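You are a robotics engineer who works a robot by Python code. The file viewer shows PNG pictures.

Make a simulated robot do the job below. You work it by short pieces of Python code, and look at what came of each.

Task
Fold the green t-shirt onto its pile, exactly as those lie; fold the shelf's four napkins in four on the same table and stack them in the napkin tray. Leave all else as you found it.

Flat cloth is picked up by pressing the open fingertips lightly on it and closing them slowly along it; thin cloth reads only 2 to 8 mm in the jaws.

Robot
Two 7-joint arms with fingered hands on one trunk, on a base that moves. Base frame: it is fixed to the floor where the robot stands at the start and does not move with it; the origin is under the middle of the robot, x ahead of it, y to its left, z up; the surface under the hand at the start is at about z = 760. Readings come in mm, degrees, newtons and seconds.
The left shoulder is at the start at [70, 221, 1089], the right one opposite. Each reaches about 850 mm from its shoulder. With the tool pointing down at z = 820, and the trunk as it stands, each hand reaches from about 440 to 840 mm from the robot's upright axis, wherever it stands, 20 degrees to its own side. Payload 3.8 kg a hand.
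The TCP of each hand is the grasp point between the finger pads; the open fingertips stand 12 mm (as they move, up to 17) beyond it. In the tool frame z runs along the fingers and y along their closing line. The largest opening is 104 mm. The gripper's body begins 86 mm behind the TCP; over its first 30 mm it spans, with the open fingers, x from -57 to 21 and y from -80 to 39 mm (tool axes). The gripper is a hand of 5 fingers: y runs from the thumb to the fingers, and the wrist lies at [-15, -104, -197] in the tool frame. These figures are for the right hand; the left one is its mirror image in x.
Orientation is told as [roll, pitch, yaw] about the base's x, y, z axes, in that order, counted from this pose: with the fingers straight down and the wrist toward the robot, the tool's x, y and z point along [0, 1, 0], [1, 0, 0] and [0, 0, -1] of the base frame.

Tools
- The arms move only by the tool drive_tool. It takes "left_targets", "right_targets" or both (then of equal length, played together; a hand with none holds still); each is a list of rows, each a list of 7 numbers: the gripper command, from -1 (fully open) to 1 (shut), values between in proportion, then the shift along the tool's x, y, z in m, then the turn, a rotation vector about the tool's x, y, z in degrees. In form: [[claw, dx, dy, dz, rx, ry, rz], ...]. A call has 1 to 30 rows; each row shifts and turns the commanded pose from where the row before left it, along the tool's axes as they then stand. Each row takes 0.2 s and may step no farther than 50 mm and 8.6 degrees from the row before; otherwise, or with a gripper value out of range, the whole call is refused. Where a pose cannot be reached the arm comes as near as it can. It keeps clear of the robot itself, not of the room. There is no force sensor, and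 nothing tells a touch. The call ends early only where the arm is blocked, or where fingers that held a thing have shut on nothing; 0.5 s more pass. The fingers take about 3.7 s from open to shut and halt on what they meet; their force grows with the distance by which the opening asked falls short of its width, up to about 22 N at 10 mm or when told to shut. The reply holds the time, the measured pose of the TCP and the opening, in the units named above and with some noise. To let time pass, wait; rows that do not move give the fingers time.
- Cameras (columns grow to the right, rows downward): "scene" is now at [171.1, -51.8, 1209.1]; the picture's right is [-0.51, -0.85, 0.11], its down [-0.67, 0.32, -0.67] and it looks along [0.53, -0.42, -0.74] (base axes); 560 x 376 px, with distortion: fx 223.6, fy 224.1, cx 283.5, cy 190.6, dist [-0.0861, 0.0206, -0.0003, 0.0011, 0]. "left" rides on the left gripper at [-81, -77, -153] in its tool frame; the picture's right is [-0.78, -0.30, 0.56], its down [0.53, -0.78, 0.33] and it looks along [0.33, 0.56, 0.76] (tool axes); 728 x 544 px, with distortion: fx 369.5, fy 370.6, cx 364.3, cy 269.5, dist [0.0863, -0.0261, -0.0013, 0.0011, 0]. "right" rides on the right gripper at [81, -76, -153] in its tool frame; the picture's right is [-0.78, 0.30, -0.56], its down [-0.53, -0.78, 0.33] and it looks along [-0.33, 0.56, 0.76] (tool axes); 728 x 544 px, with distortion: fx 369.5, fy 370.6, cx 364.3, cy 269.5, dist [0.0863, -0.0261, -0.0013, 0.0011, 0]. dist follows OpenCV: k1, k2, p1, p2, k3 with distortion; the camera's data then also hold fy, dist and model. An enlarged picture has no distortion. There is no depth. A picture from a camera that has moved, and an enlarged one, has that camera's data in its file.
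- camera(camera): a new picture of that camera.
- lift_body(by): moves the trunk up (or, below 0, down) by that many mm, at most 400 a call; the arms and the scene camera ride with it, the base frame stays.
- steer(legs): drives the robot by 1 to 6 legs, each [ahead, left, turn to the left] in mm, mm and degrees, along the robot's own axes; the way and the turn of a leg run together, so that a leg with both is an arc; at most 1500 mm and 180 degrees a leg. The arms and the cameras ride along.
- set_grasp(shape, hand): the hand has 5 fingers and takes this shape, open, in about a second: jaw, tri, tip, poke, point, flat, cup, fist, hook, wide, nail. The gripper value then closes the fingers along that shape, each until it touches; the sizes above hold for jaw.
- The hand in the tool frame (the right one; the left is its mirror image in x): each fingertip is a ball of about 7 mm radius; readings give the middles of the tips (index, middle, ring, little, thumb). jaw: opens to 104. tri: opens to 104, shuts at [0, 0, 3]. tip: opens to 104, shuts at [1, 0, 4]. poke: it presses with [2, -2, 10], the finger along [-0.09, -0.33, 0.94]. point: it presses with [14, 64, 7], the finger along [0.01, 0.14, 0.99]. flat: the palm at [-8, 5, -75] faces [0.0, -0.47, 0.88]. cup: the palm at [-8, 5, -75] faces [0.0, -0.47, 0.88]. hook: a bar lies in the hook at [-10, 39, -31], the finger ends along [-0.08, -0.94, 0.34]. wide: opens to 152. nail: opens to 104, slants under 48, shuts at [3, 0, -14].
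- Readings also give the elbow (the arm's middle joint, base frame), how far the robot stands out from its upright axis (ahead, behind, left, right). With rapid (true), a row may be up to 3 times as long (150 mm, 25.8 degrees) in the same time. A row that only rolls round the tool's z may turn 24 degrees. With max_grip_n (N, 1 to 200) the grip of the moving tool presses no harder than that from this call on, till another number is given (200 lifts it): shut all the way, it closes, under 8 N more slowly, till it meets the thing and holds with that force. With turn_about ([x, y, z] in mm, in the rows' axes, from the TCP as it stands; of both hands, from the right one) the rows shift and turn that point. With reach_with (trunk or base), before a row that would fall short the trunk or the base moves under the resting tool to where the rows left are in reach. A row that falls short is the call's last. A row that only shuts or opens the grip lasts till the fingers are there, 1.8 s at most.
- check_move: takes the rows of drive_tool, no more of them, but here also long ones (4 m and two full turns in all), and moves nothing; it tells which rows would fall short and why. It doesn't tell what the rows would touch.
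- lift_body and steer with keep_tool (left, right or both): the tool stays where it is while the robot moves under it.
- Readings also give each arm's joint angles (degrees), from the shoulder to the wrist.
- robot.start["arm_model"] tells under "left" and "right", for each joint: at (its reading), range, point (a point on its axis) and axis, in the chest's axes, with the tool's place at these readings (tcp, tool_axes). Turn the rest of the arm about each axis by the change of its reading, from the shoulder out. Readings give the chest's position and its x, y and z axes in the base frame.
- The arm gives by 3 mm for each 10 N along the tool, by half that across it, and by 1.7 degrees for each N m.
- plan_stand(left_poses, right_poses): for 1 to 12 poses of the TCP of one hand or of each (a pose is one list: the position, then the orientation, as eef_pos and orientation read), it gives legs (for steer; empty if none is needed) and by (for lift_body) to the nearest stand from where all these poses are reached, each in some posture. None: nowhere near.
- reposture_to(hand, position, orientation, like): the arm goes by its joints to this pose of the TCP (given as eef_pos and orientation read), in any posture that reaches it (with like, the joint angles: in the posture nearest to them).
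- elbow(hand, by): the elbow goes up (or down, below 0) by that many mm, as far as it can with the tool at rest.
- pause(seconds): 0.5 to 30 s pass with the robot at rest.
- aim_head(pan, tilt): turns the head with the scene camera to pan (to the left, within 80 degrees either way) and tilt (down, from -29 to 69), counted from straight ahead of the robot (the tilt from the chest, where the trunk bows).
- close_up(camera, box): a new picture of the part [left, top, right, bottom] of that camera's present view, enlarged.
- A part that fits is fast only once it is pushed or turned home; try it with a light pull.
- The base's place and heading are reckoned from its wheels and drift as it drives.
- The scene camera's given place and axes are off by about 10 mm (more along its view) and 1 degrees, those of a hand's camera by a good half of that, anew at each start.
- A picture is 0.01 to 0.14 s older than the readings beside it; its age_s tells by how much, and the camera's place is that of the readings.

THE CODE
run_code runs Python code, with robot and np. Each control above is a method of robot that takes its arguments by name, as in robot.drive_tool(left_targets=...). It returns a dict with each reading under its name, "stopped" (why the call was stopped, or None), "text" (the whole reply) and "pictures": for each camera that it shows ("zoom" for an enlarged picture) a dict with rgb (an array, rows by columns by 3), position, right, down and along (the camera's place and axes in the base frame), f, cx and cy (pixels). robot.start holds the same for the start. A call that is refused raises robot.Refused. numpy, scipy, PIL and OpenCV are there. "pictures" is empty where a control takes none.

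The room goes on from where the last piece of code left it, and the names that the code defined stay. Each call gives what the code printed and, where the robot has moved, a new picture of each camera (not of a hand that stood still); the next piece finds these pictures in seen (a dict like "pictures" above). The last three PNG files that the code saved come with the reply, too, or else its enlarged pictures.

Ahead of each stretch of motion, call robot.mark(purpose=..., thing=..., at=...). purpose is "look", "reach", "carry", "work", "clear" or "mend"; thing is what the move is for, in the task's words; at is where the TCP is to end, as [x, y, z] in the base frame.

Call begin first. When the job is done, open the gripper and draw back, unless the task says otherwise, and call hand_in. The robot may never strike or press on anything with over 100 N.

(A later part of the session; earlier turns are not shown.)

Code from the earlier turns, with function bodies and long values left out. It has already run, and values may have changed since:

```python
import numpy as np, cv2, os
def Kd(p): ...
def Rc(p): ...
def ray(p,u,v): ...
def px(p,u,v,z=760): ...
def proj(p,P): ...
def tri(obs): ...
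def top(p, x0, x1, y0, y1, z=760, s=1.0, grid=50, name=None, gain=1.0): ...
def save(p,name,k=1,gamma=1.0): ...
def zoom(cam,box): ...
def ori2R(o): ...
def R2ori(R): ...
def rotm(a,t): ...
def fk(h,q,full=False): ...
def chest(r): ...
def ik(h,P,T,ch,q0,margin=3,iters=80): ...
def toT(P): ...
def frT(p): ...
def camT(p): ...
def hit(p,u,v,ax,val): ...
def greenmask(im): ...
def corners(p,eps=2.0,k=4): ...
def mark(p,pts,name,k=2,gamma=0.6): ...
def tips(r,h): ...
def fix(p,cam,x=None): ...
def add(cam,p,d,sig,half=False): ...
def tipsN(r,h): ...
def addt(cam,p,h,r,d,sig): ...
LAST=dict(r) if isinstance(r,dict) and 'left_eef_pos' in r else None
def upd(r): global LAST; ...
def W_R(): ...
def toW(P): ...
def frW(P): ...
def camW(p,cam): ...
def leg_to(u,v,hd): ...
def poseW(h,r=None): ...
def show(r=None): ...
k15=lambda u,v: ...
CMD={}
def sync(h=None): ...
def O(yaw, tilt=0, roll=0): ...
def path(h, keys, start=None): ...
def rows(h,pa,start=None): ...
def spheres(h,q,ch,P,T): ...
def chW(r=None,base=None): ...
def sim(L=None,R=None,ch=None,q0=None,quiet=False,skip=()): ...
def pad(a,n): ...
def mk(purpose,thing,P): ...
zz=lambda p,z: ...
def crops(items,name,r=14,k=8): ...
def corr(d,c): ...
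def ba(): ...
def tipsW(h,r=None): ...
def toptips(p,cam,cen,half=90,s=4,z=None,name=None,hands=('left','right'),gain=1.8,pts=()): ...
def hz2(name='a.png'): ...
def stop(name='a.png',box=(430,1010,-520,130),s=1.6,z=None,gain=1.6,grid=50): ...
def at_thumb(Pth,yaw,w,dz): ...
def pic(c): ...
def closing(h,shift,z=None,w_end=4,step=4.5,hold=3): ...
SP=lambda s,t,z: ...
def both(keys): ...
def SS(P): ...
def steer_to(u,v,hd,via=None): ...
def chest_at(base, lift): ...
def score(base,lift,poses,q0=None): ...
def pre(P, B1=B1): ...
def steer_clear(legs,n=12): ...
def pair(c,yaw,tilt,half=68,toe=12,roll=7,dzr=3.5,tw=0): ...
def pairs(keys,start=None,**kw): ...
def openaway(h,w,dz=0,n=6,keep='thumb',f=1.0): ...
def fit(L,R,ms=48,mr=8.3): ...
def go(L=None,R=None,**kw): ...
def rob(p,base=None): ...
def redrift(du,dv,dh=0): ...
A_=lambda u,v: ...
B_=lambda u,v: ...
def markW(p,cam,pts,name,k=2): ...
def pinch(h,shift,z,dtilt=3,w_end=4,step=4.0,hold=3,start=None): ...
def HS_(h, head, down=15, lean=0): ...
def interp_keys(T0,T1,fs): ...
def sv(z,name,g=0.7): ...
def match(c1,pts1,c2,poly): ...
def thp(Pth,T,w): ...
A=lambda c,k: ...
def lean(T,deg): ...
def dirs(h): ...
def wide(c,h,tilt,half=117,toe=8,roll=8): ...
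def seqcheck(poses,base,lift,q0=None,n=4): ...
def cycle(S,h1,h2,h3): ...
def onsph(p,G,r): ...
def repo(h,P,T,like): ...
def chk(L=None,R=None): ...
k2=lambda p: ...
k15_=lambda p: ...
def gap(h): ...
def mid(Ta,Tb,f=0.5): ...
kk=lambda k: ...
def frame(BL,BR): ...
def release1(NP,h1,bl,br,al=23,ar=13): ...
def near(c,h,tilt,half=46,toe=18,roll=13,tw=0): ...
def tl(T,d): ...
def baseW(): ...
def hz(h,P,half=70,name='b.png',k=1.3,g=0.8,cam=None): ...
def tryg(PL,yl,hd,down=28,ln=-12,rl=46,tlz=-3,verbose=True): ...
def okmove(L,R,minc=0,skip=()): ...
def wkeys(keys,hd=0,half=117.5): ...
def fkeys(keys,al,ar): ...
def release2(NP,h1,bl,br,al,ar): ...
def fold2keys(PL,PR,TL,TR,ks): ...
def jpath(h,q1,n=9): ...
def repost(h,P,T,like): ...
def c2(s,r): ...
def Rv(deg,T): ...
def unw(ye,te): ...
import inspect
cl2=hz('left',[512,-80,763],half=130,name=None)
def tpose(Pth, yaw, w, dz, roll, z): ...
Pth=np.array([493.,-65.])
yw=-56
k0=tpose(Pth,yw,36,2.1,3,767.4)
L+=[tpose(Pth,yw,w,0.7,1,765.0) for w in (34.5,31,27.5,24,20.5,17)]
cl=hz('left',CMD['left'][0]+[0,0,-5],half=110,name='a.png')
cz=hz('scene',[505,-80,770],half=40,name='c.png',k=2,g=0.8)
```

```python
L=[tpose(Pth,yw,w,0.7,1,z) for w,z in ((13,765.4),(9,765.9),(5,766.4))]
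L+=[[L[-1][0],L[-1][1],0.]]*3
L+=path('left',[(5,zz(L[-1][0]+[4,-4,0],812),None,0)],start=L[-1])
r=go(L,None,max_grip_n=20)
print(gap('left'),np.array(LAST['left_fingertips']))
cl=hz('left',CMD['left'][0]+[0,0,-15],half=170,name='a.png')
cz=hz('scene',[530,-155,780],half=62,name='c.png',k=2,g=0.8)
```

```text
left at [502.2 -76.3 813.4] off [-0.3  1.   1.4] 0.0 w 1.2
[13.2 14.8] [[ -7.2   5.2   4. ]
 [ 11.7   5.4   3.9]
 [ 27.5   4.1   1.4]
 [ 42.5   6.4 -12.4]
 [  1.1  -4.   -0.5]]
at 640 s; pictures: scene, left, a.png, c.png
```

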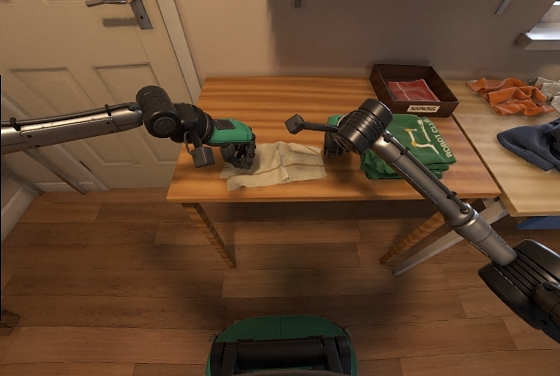

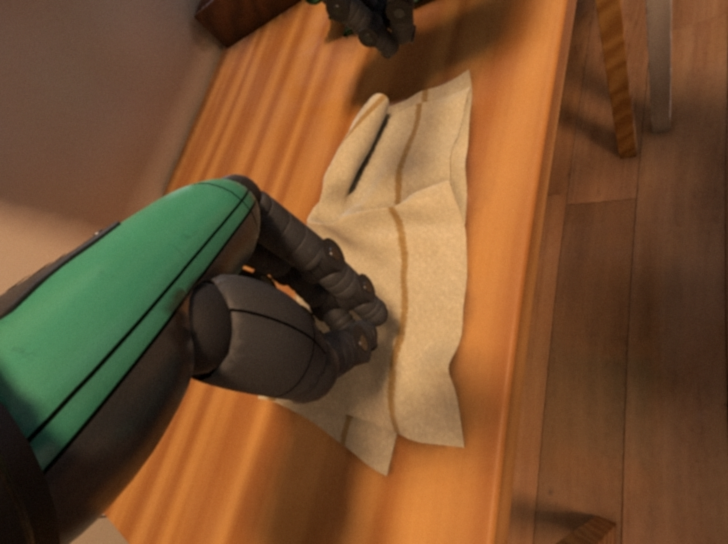

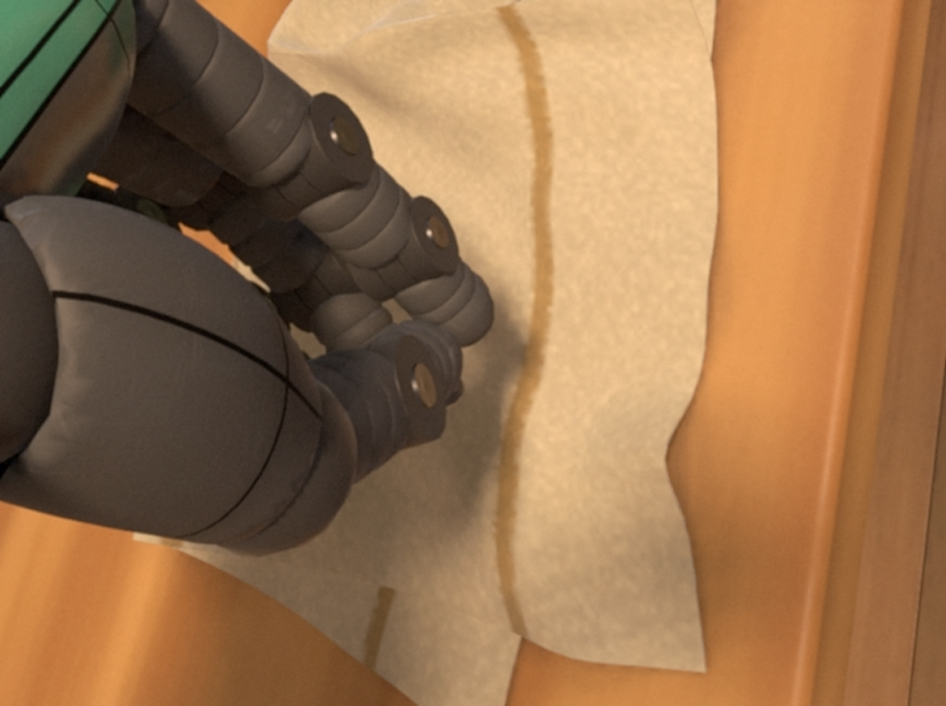

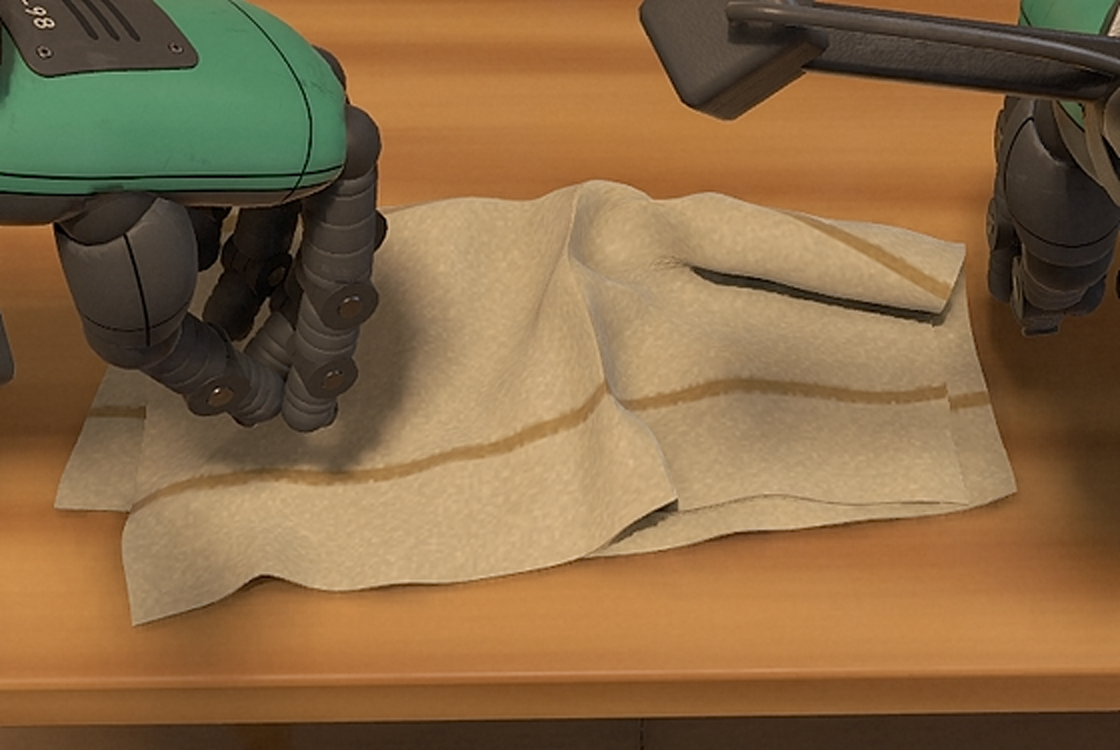

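```python
cl2=hz('left',[478,-55,761],half=170,name=None);top(cl2,420,550,-130,10,z=760.5,s=6,grid=10,name='a.png',gain=1.3)
cs=stop('b.png',box=(430,700,-340,40),s=2.5)
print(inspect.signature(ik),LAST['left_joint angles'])
```

```text
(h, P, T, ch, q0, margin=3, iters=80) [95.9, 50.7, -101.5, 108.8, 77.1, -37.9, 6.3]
at 640 s; pictures: a.png, b.png
```

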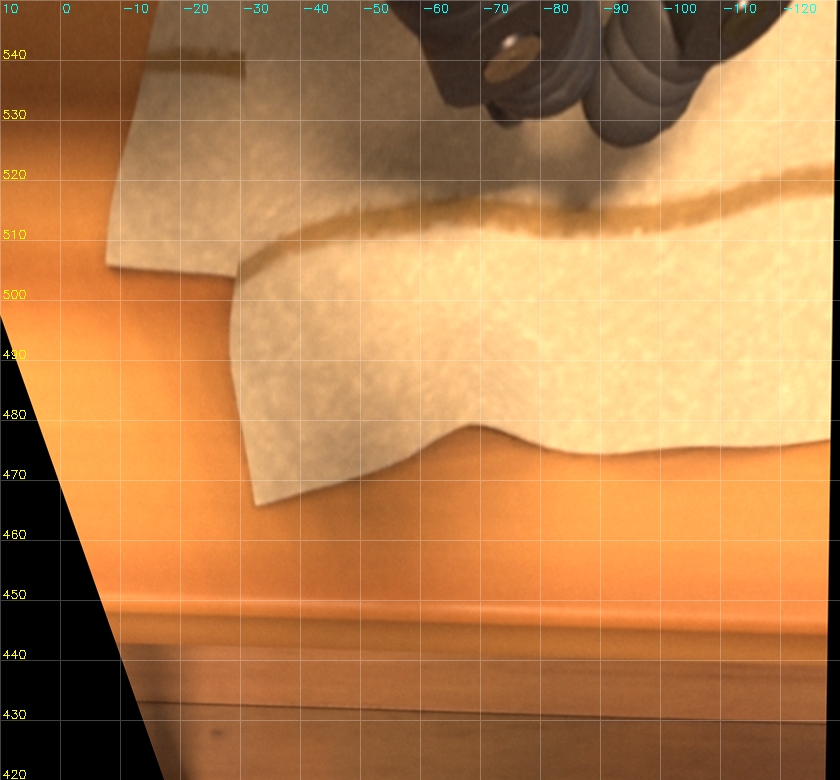

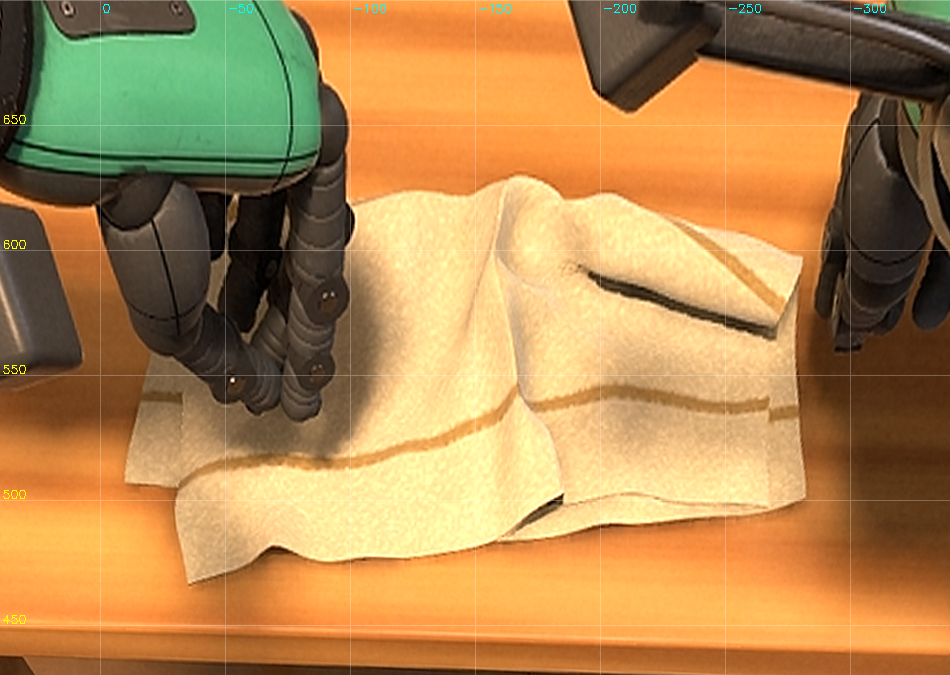

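```python
def fpose(Pf,yaw,tilt,w,roll=0):
    # finger pads (between index and middle) at Pf
    T=O(yaw,tilt,roll);return [np.array(Pf,float)-T@np.array([0,(w+15)/2,4.2]),T,w]
yw=-25
ka=fpose([490,-49,795],yw-4,18,46);kb=fpose([488,-48,774],yw,22,51);kc=fpose([488,-48,765.2],yw,22,51)
L=path('left',[(6,*ka),(3,*kb),(2,*kc)])
for f in np.linspace(0,1,9)[1:]:
    L.append(fpose([488-35*f,-48+16.3*f,765.2],yw,22+16*f,51-33*f))
for k in L[8:]: print((k[0]+k[1]@np.array([0,-(k[2]+15)/2,3.])).round(),end=' ')
Lc=[fpose([453-5*f,-31.7+2.3*f,765.2+0.6*f],yw,38+4*f,18*(1-f)) for f in (0.25,0.5,0.75,1,1,1,1)]
if okmove(L+Lc,None,minc=0,skip=('table',)):
    mk('mend','beige napkin',Lc[-1][0])
    r=go(L,None)
    print(tipsW('left').round(1))
    cl=hz('left',CMD['left'][0]+[0,0,0],half=120,name='a.png')
    cz=hz('scene',[450,-35,760],half=36,name='c.png',k=2,g=0.8)
```

```text
[432. -22. 750.] [432. -22. 745.] [432. -22. 742.] [432. -22. 741.] [432. -22. 741.] [431. -22. 741.] [431. -21. 741.] [431. -21. 742.] [430. -21. 743.] [430. -21. 744.] [429. -20. 746.] ik {'left': (np.float64(0.1), 25), 'right': (0, 0)} near {} {'left': [46, 69, -88, 126, -59, -44, 115], 'right': [40, 33, -41, 116, 11, -88, 55]}
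26 ['every row is in reach']
left at [438.2 -24.5 759.2] off [-0.6  0.6  0.8] 0.3 w 24.0
[[449.6 -35.9 766.5]
 [458.6 -21.1 768.8]
 [461.4  -4.2 769.3]
 [463.   11.4 780.3]
 [425.8 -18.7 746.7]]
at 644 s; pictures: scene, left, a.png, c.png
```

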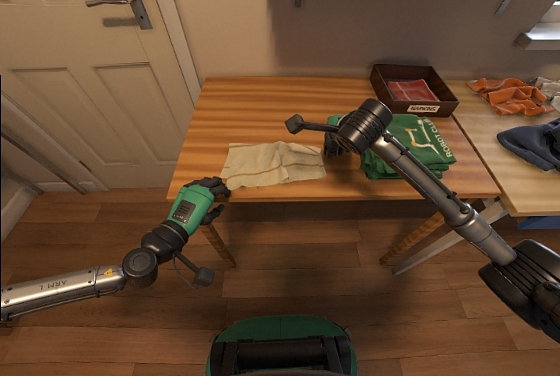

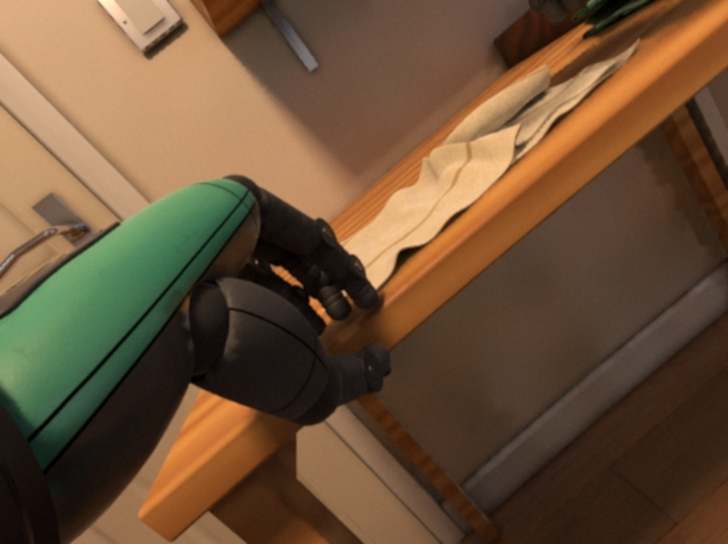

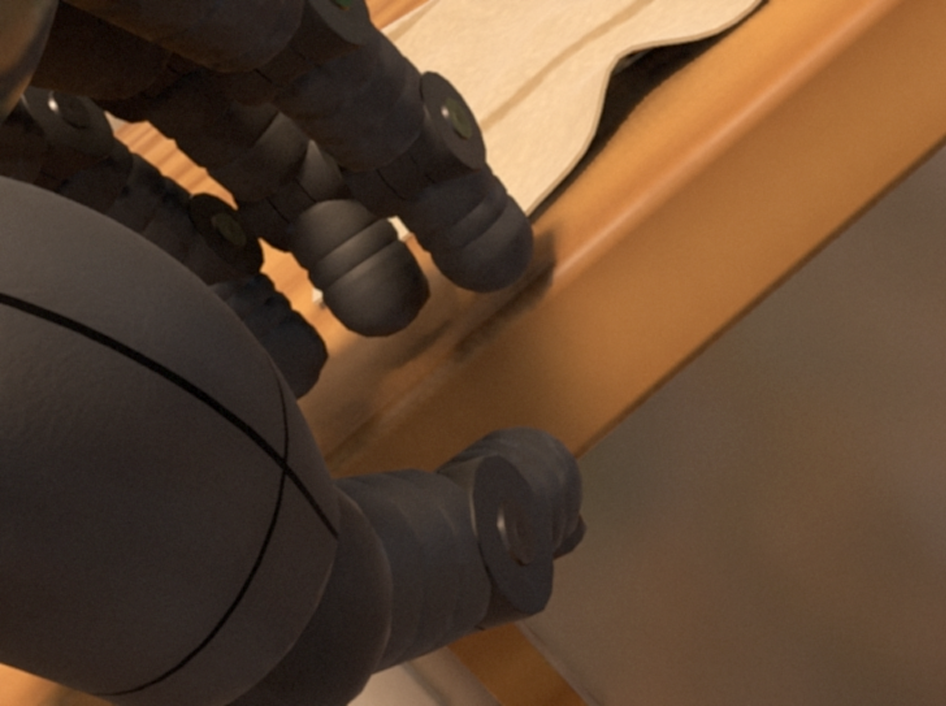

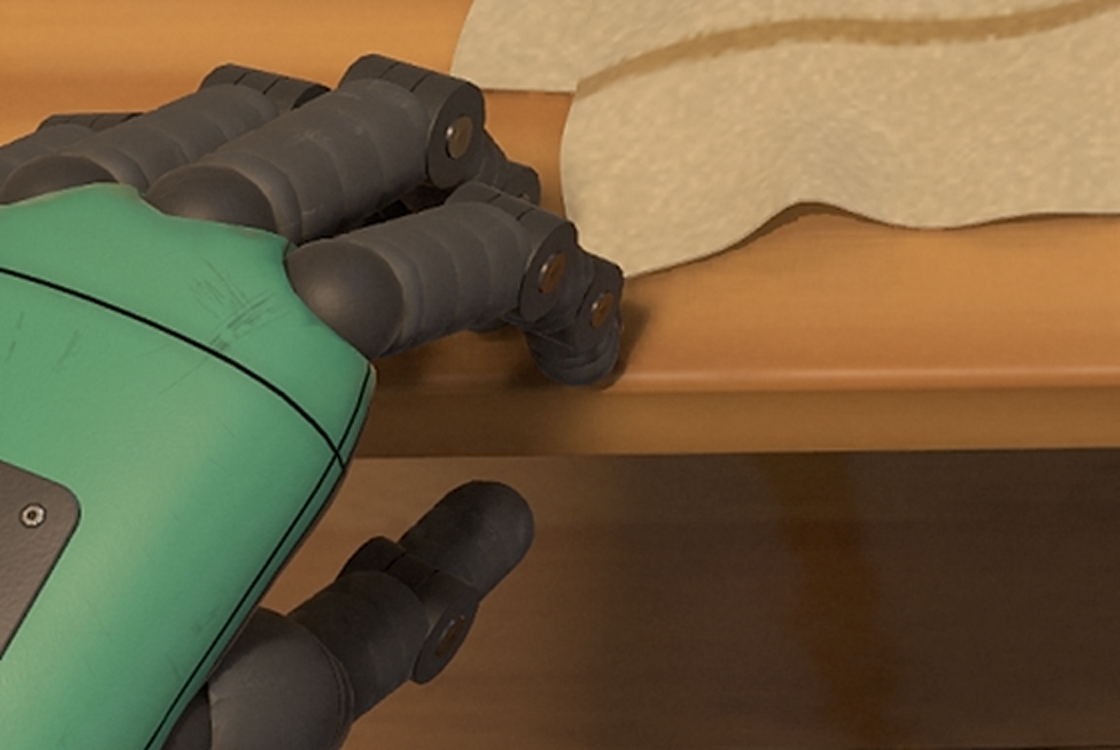

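```python
ka=fpose([470,-39.5,776],yw,31,42);kb=fpose([488,-48,772],yw,27,53);kc=fpose([488,-48,760.5],yw,27,53)
L=path('left',[(3,*ka),(3,*kb),(3,*kc)])
r=go(L,None)
print(tipsW('left').round(1),np.array(LAST['left_fingertips']))
cl=hz('left',[480,-45,765],half=120,name='a.png')
cz=hz('scene',[470,-40,760],half=36,name='c.png',k=2,g=0.8)
```

```text
left at [458.6 -34.3 752.8] off [-0.2  0.1  4. ] 0.4 w 52.0
[[484.9 -53.5 765.4]
 [493.3 -38.5 765.5]
 [497.5 -22.9 768.5]
 [500.5  -7.6 780.2]
 [433.1 -22.2 734.9]] [[ -6.3  34.1   3.5]
 [ 10.9  35.3   4. ]
 [ 26.8  34.2   0.1]
 [ 41.9  36.2 -11.9]
 [  0.1 -33.3   2.9]]
at 647 s; pictures: scene, left, a.png, c.png
```

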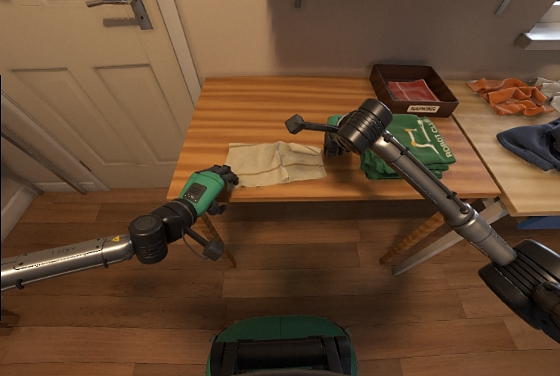

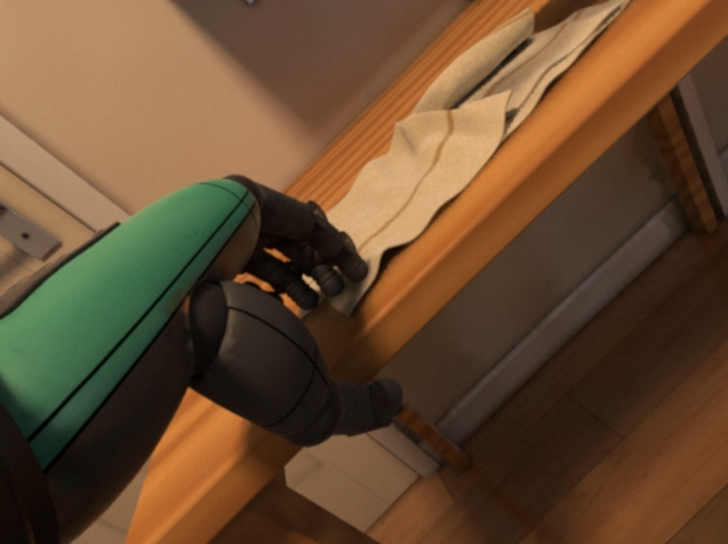

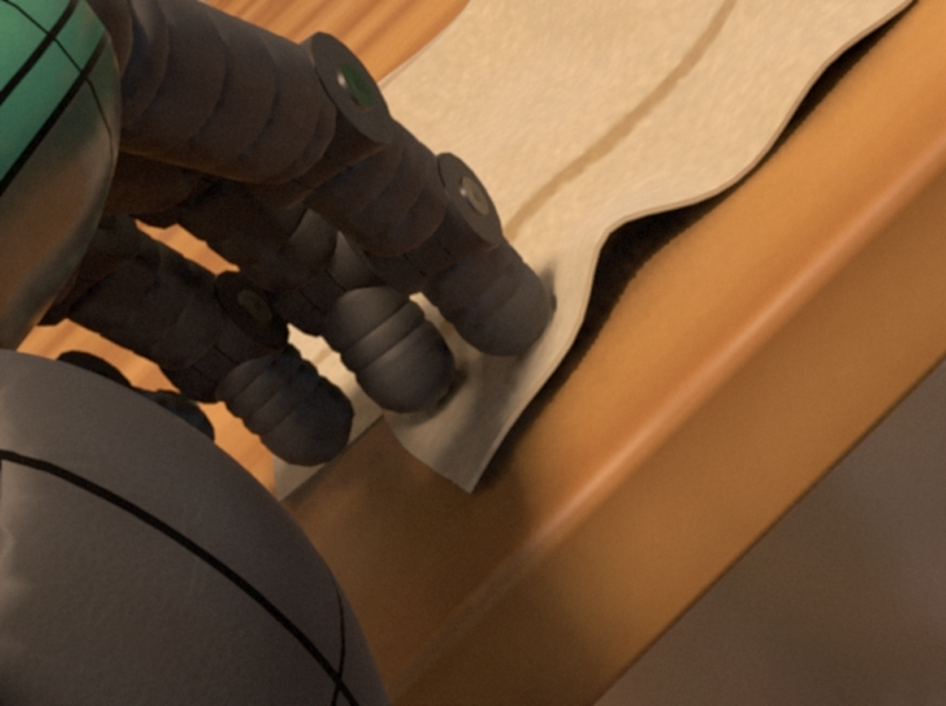

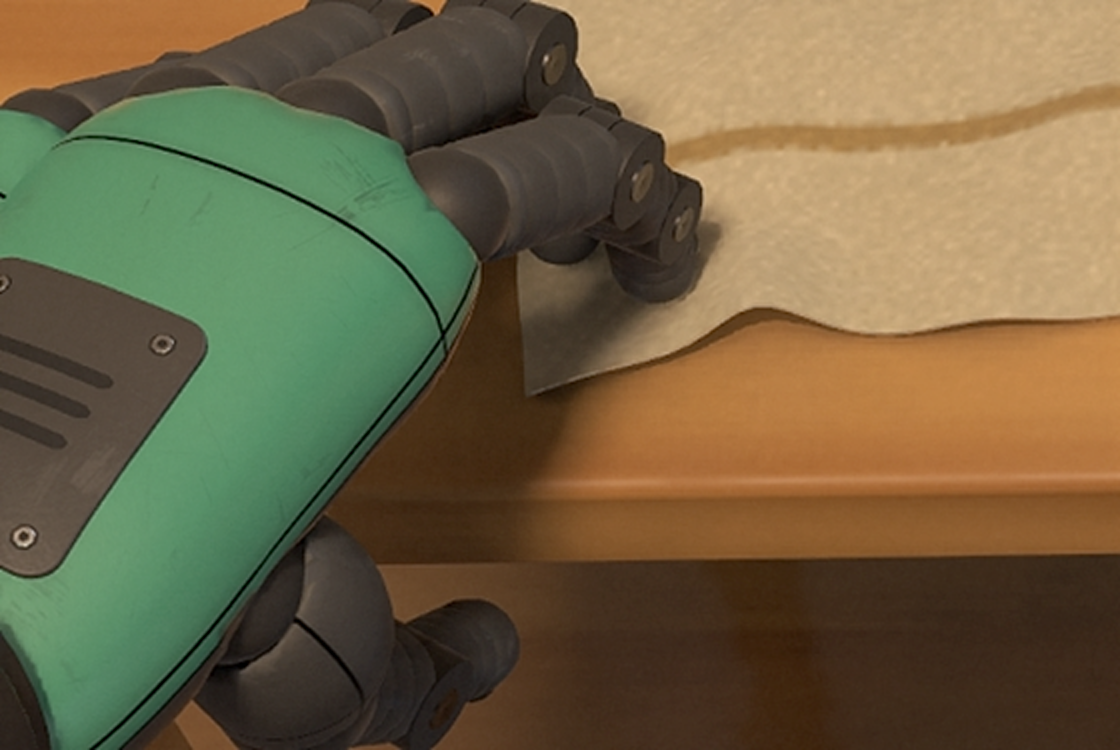

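```python
L=[]
for f in np.linspace(0,1,11)[1:]:
    L.append(fpose([488-34*f,-48+15.8*f,761.6-0.8*f],yw,27+10*f,53-33*f))
r=go(L,None)
print(tipsW('left').round(1))
cl=hz('left',CMD['left'][0]+[0,0,0],half=120,name='a.png')
cz=hz('scene',[450,-35,760],half=36,name='c.png',k=2,g=0.8)
```

```text
left at [439.  -25.  756.5] off [-0.   0.3  2.9] 0.4 w 22.4
[[453.  -38.  764.1]
 [461.3 -23.7 765.8]
 [462.2  -5.9 766.7]
 [463.7  10.4 776.8]
 [428.6 -20.4 744. ]]
at 649 s; pictures: scene, left, a.png, c.png
```

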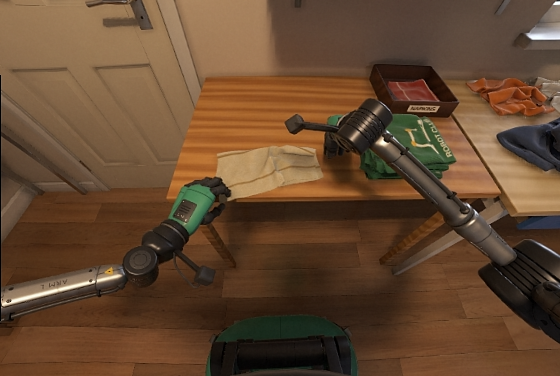

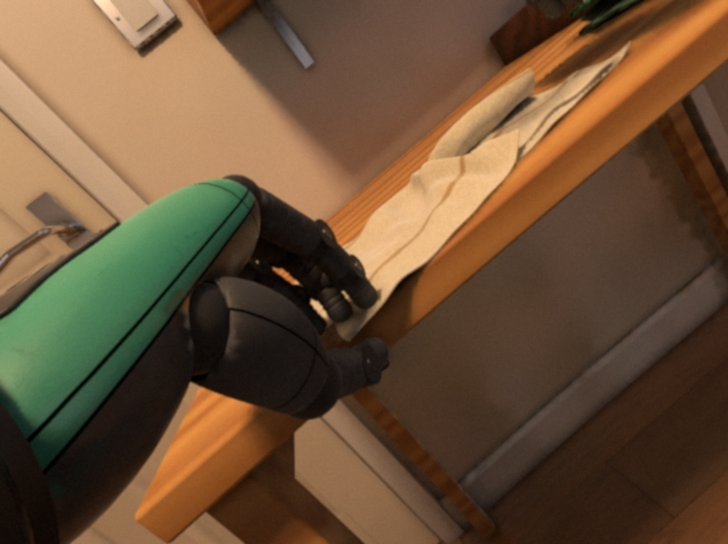

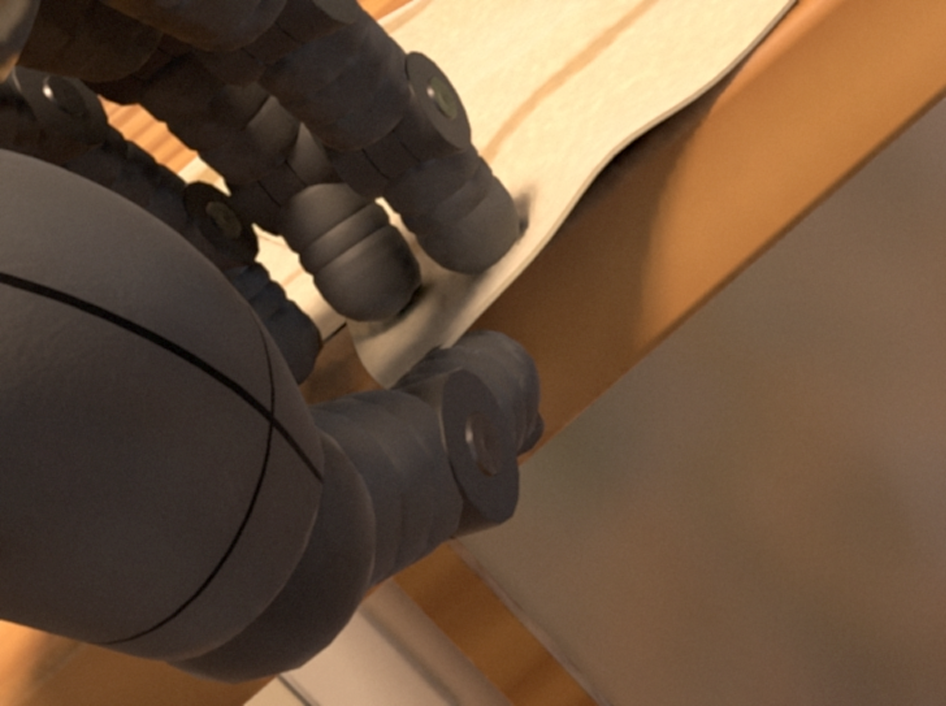

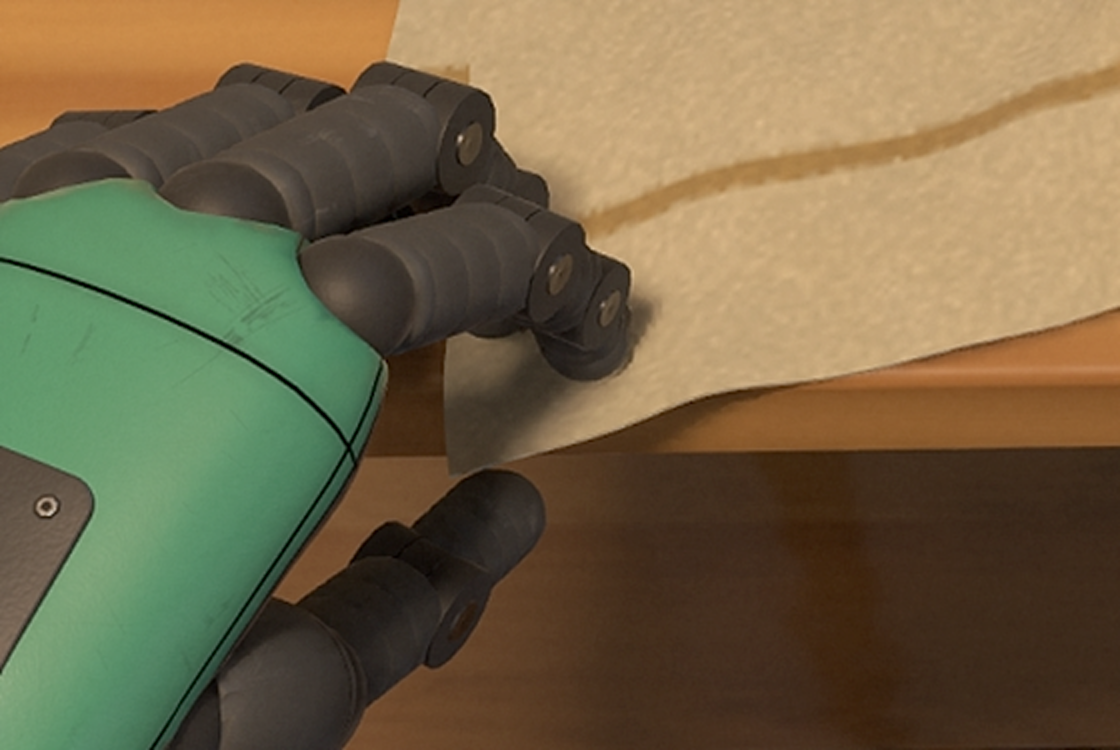

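```python
L=[fpose([454-8.5*f,-32.2+3*f,760.8+1.5*f],yw,37+6*f,w) for f,w in ((0.3,20),(0.6,17),(0.85,13),(1,9),(1,4),(1,0),(1,0),(1,0))]
L+=path('left',[(2,L[-1][0]+[0,0,16],None,0),(3,L[-1][0]+[14,-8,52],O(yw,34),0)],start=L[-1])
r=go(L,None,max_grip_n=18)
print(gap('left'))
cl=hz('left',CMD['left'][0]+[0,0,-10],half=150,name='a.png')
cz=hz('scene',[500,-140,780],half=70,name='c.png',k=2,g=0.8)
```

```text
left at [451.9 -33.4 813.6] off [0.  0.3 1.3] 0.3 w 0.8
[11.8 13.2]
at 652 s; pictures: scene, left, a.png, c.png
```

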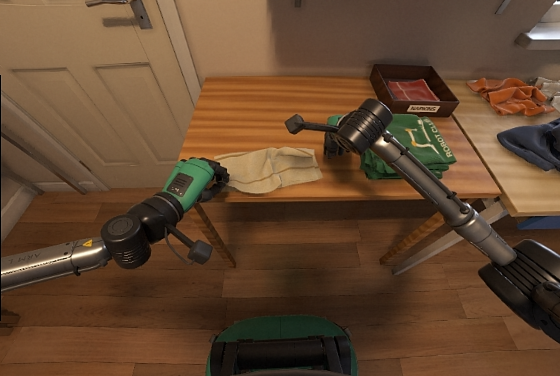

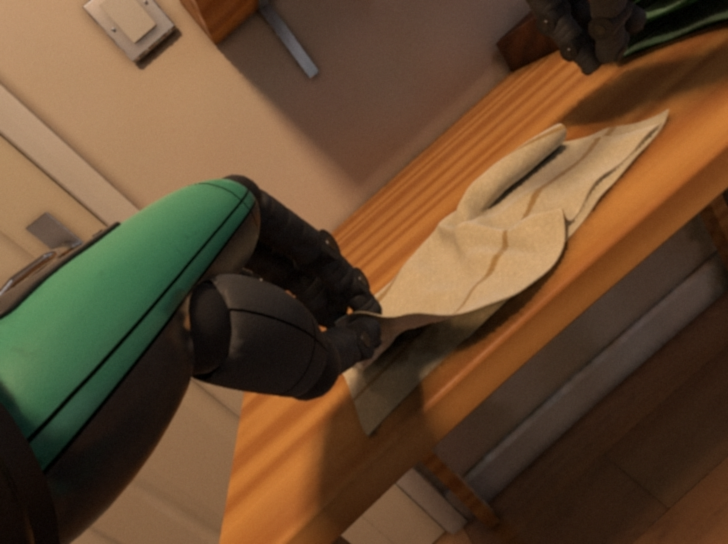

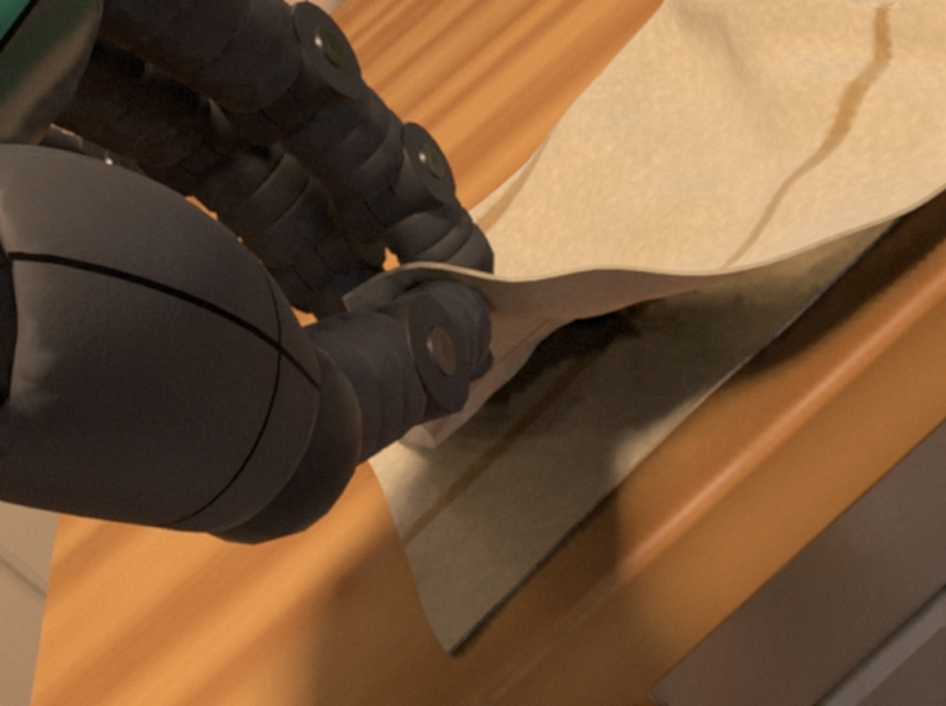

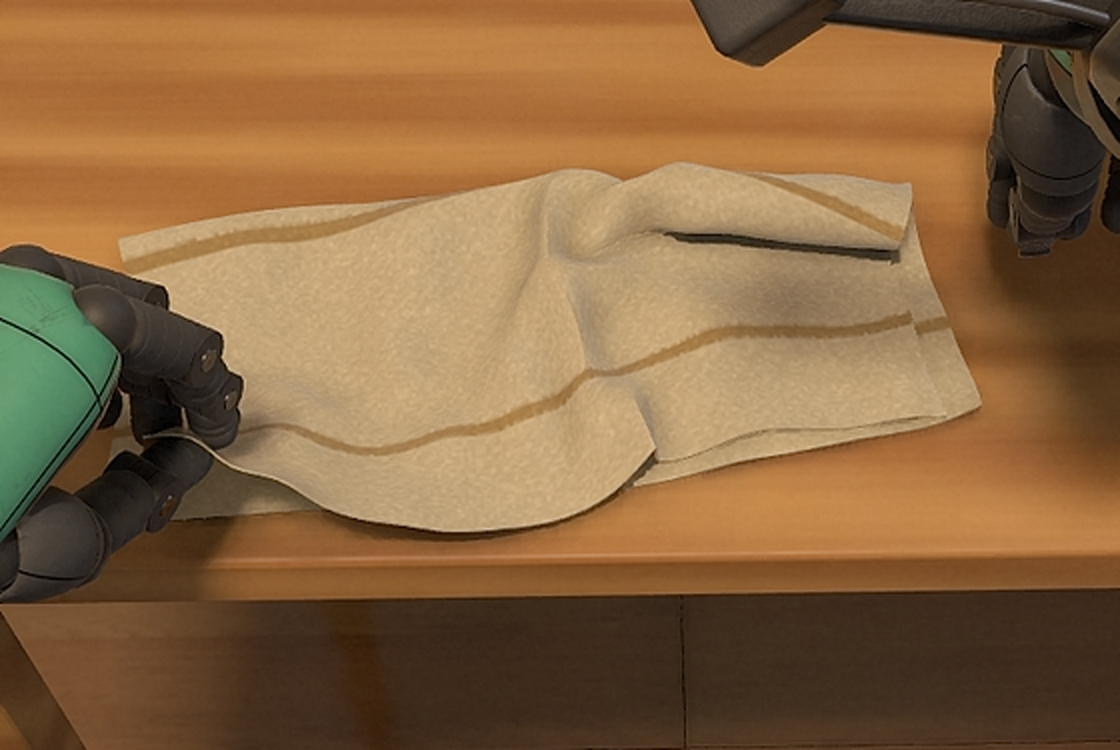

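```python
L=path('left',[(3,[495,-26,890],O(-22,30),0),(3,[590,-8,945],O(-18,26),0),(3,[695,15,915],O(-14,22),0),(3,[765,32,845],O(-12,20),0),(3,[792,38,805],O(-12,18),0)])
if okmove(L,None,minc=0,skip=('table',)):
    mk('mend','beige napkin',L[-1][0])
    r=go(L,None)
    print(gap('left'))
    cs=stop('b.png',box=(430,860,-380,130),s=1.8)
```

```text
ik {'left': (np.float64(0.2), 13), 'right': (0, 0)} near {} {'left': [84, 23, -85, 41, 67, -24, 17], 'right': [40, 33, -41, 116, 11, -88, 55]}
15 ['every row is in reach']
left at [792.1  38.9 807.1] off [0.1 0.9 2.1] 0.1 w 0.0
[10.2 12.5]
at 656 s; pictures: scene, left, b.png
```

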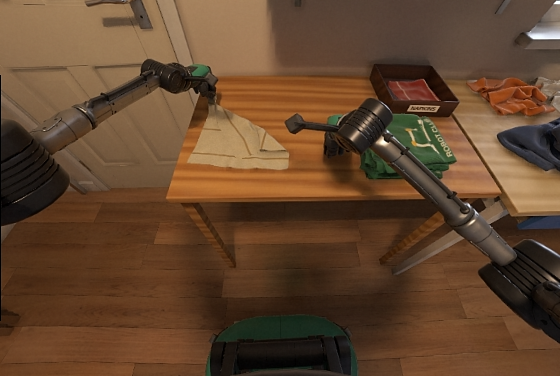

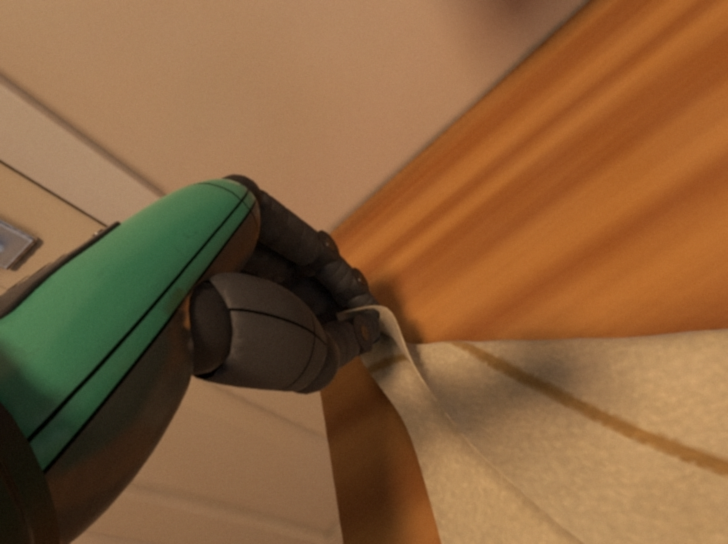

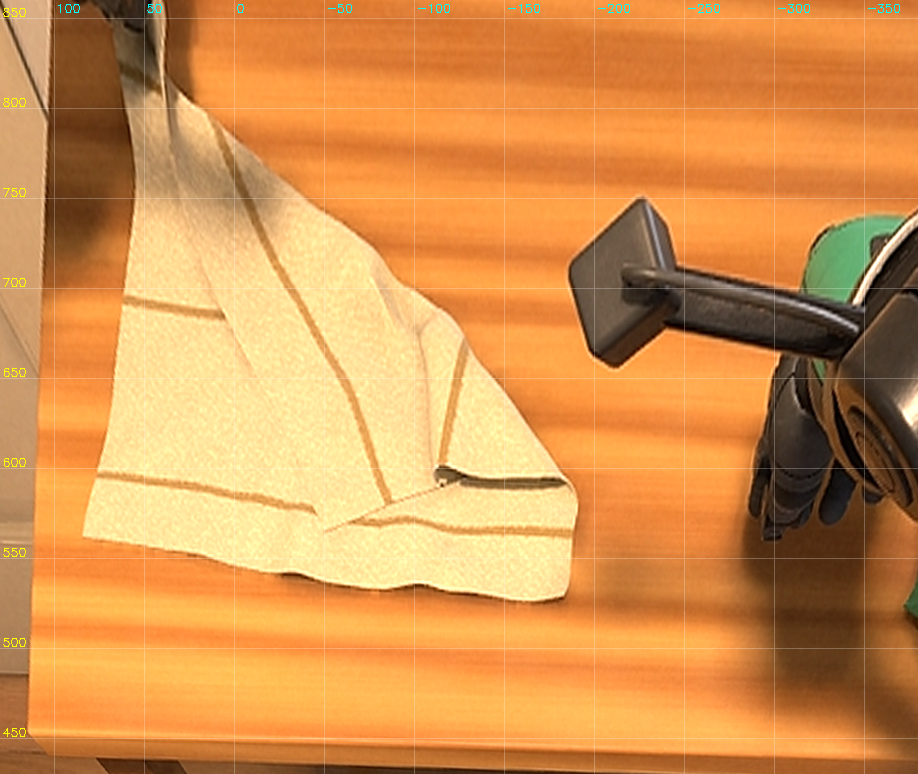

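```python
cz=hz('scene',[545,-165,762],half=30,name='a.png',k=2,g=0.8)
cr=hz('right',[545,-175,762],half=110,name='b.png')
top(cr,490,620,-230,-100,z=761,s=6,grid=10,name='c.png',gain=1.3);
```

```text
at 662 s; pictures: a.png, b.png, c.png
```

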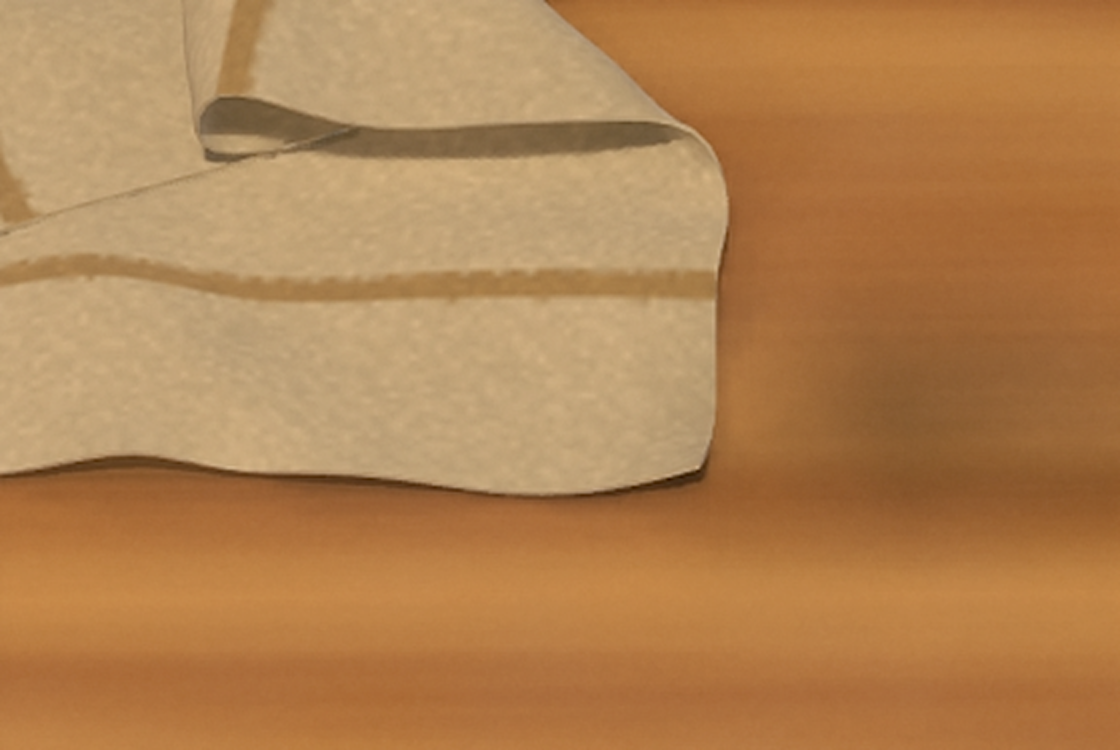

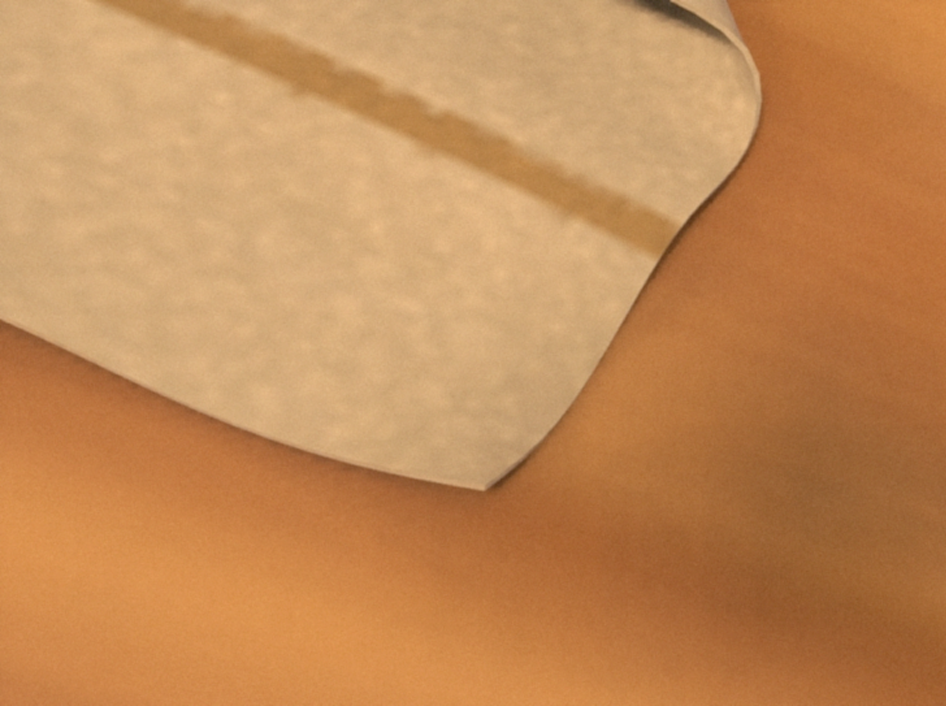

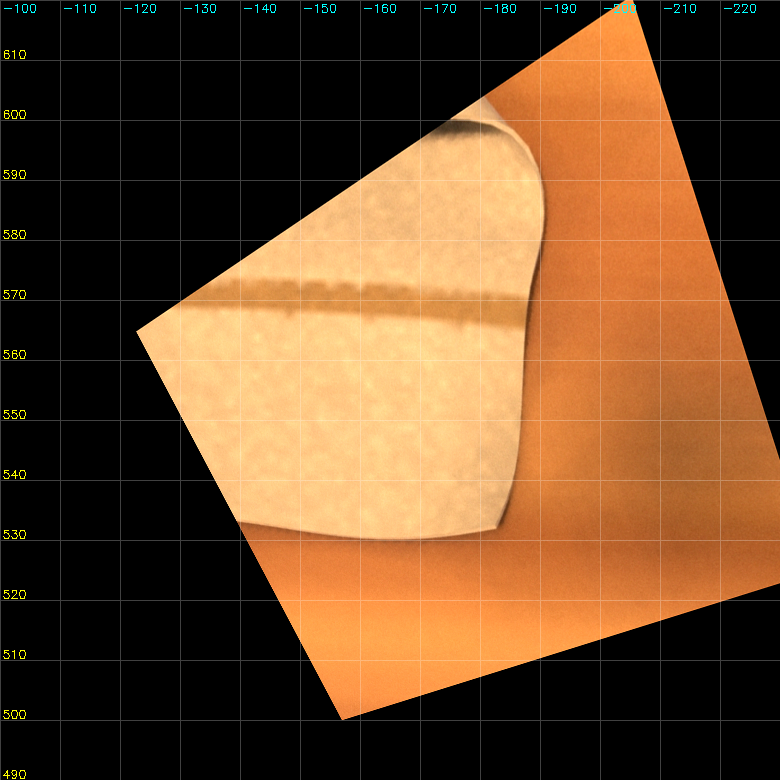

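```python
FL=np.array([576,61.8,0]);FR=np.array([545.5,-168,0])
L=path('left',[(3,[796,39,808],None,20),(2,[796,40,845],O(-13,16),30),(4,[670,58,860],O(-19,6),45),(3,*fpose(zz(FL+[4,0,0],805),-25,-4,58)),(2,*fpose(zz(FL,776),-25,-4,58)),(2,*fpose(zz(FL,764),-25,-4,58))])
R=path('right',[(5,None,None,22),(4,[528,-235,822],O(8,0,0),45),(3,*fpose(zz(FR+[0,-6,0],805),25,-4,58)),(2,*fpose(zz(FR,781),25,-4,58)),(2,*fpose(zz(FR,769),25,-4,58))])
if okmove(L,R,minc=0,skip=('table',)):
    mk('mend','beige napkin',L[-1][0])
    r=go(L,R)
    print(tipsW('left').round(1),tipsW('right').round(1))
    cl=hz('left',zz(FL,762)+[-12,8,0],half=120,name='a.png');cr=hz('right',zz(FR,762)+[-12,-8,0],half=120,name='b.png')
    cs=stop('c.png',box=(430,860,-380,130),s=1.8)
```

```text
ik {'left': (np.float64(0.3), 15), 'right': (np.float64(0.2), 15)} near {} {'left': [82, 62, -90, 102, 65, -45, 23], 'right': [46, 26, -48, 105, 30, -78, 27]}
18 ['every row is in reach']
left at [543.  78. 772.] off [-0.2  0.9  1.3] 0.2 w 56.8
right at [ 513.1 -182.7  777.7] off [0.3 0.6 2. ] 0.4 w 57.6
[[572.4  57.4 766.3]
 [581.   73.4 765.8]
 [587.9  87.4 769.7]
 [596.3 100.2 781.6]
 [509.1  94.5 771.4]] [[ 543.1 -162.7  771.2]
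 [ 549.6 -176.7  771.4]
 [ 557.6 -192.9  775.2]
 [ 565.3 -204.6  787.3]
 [ 478.8 -198.6  776.8]]
Traceback (most recent call last):
  File "code313", line 8, in <module>
    cl=hz('left',zz(FL,762)+[-12,8,0],half=120,name='a.png');cr=hz('right',zz(FR,762)+[-12,-8,0],half=120,name='b.png')
  File "code193", line 5, in hz
    cam=cam or h;p=pic(cam);c=camW(p,cam);uv=proj(c,[P])[0];W,H=(560,376) if cam=='scene' else (728,544)
                                             ~~~~^^^^^^^
  File "code2", line 14, in proj
    c=(P-np.array(p['position']))@Rc(p).T
       ~^~~~~~~~~~~~~~~~~~~~~~~~
ValueError: operands could not be broadcast together with shapes (1,6) (3,)
at 670 s; pictures: scene, right, left
```

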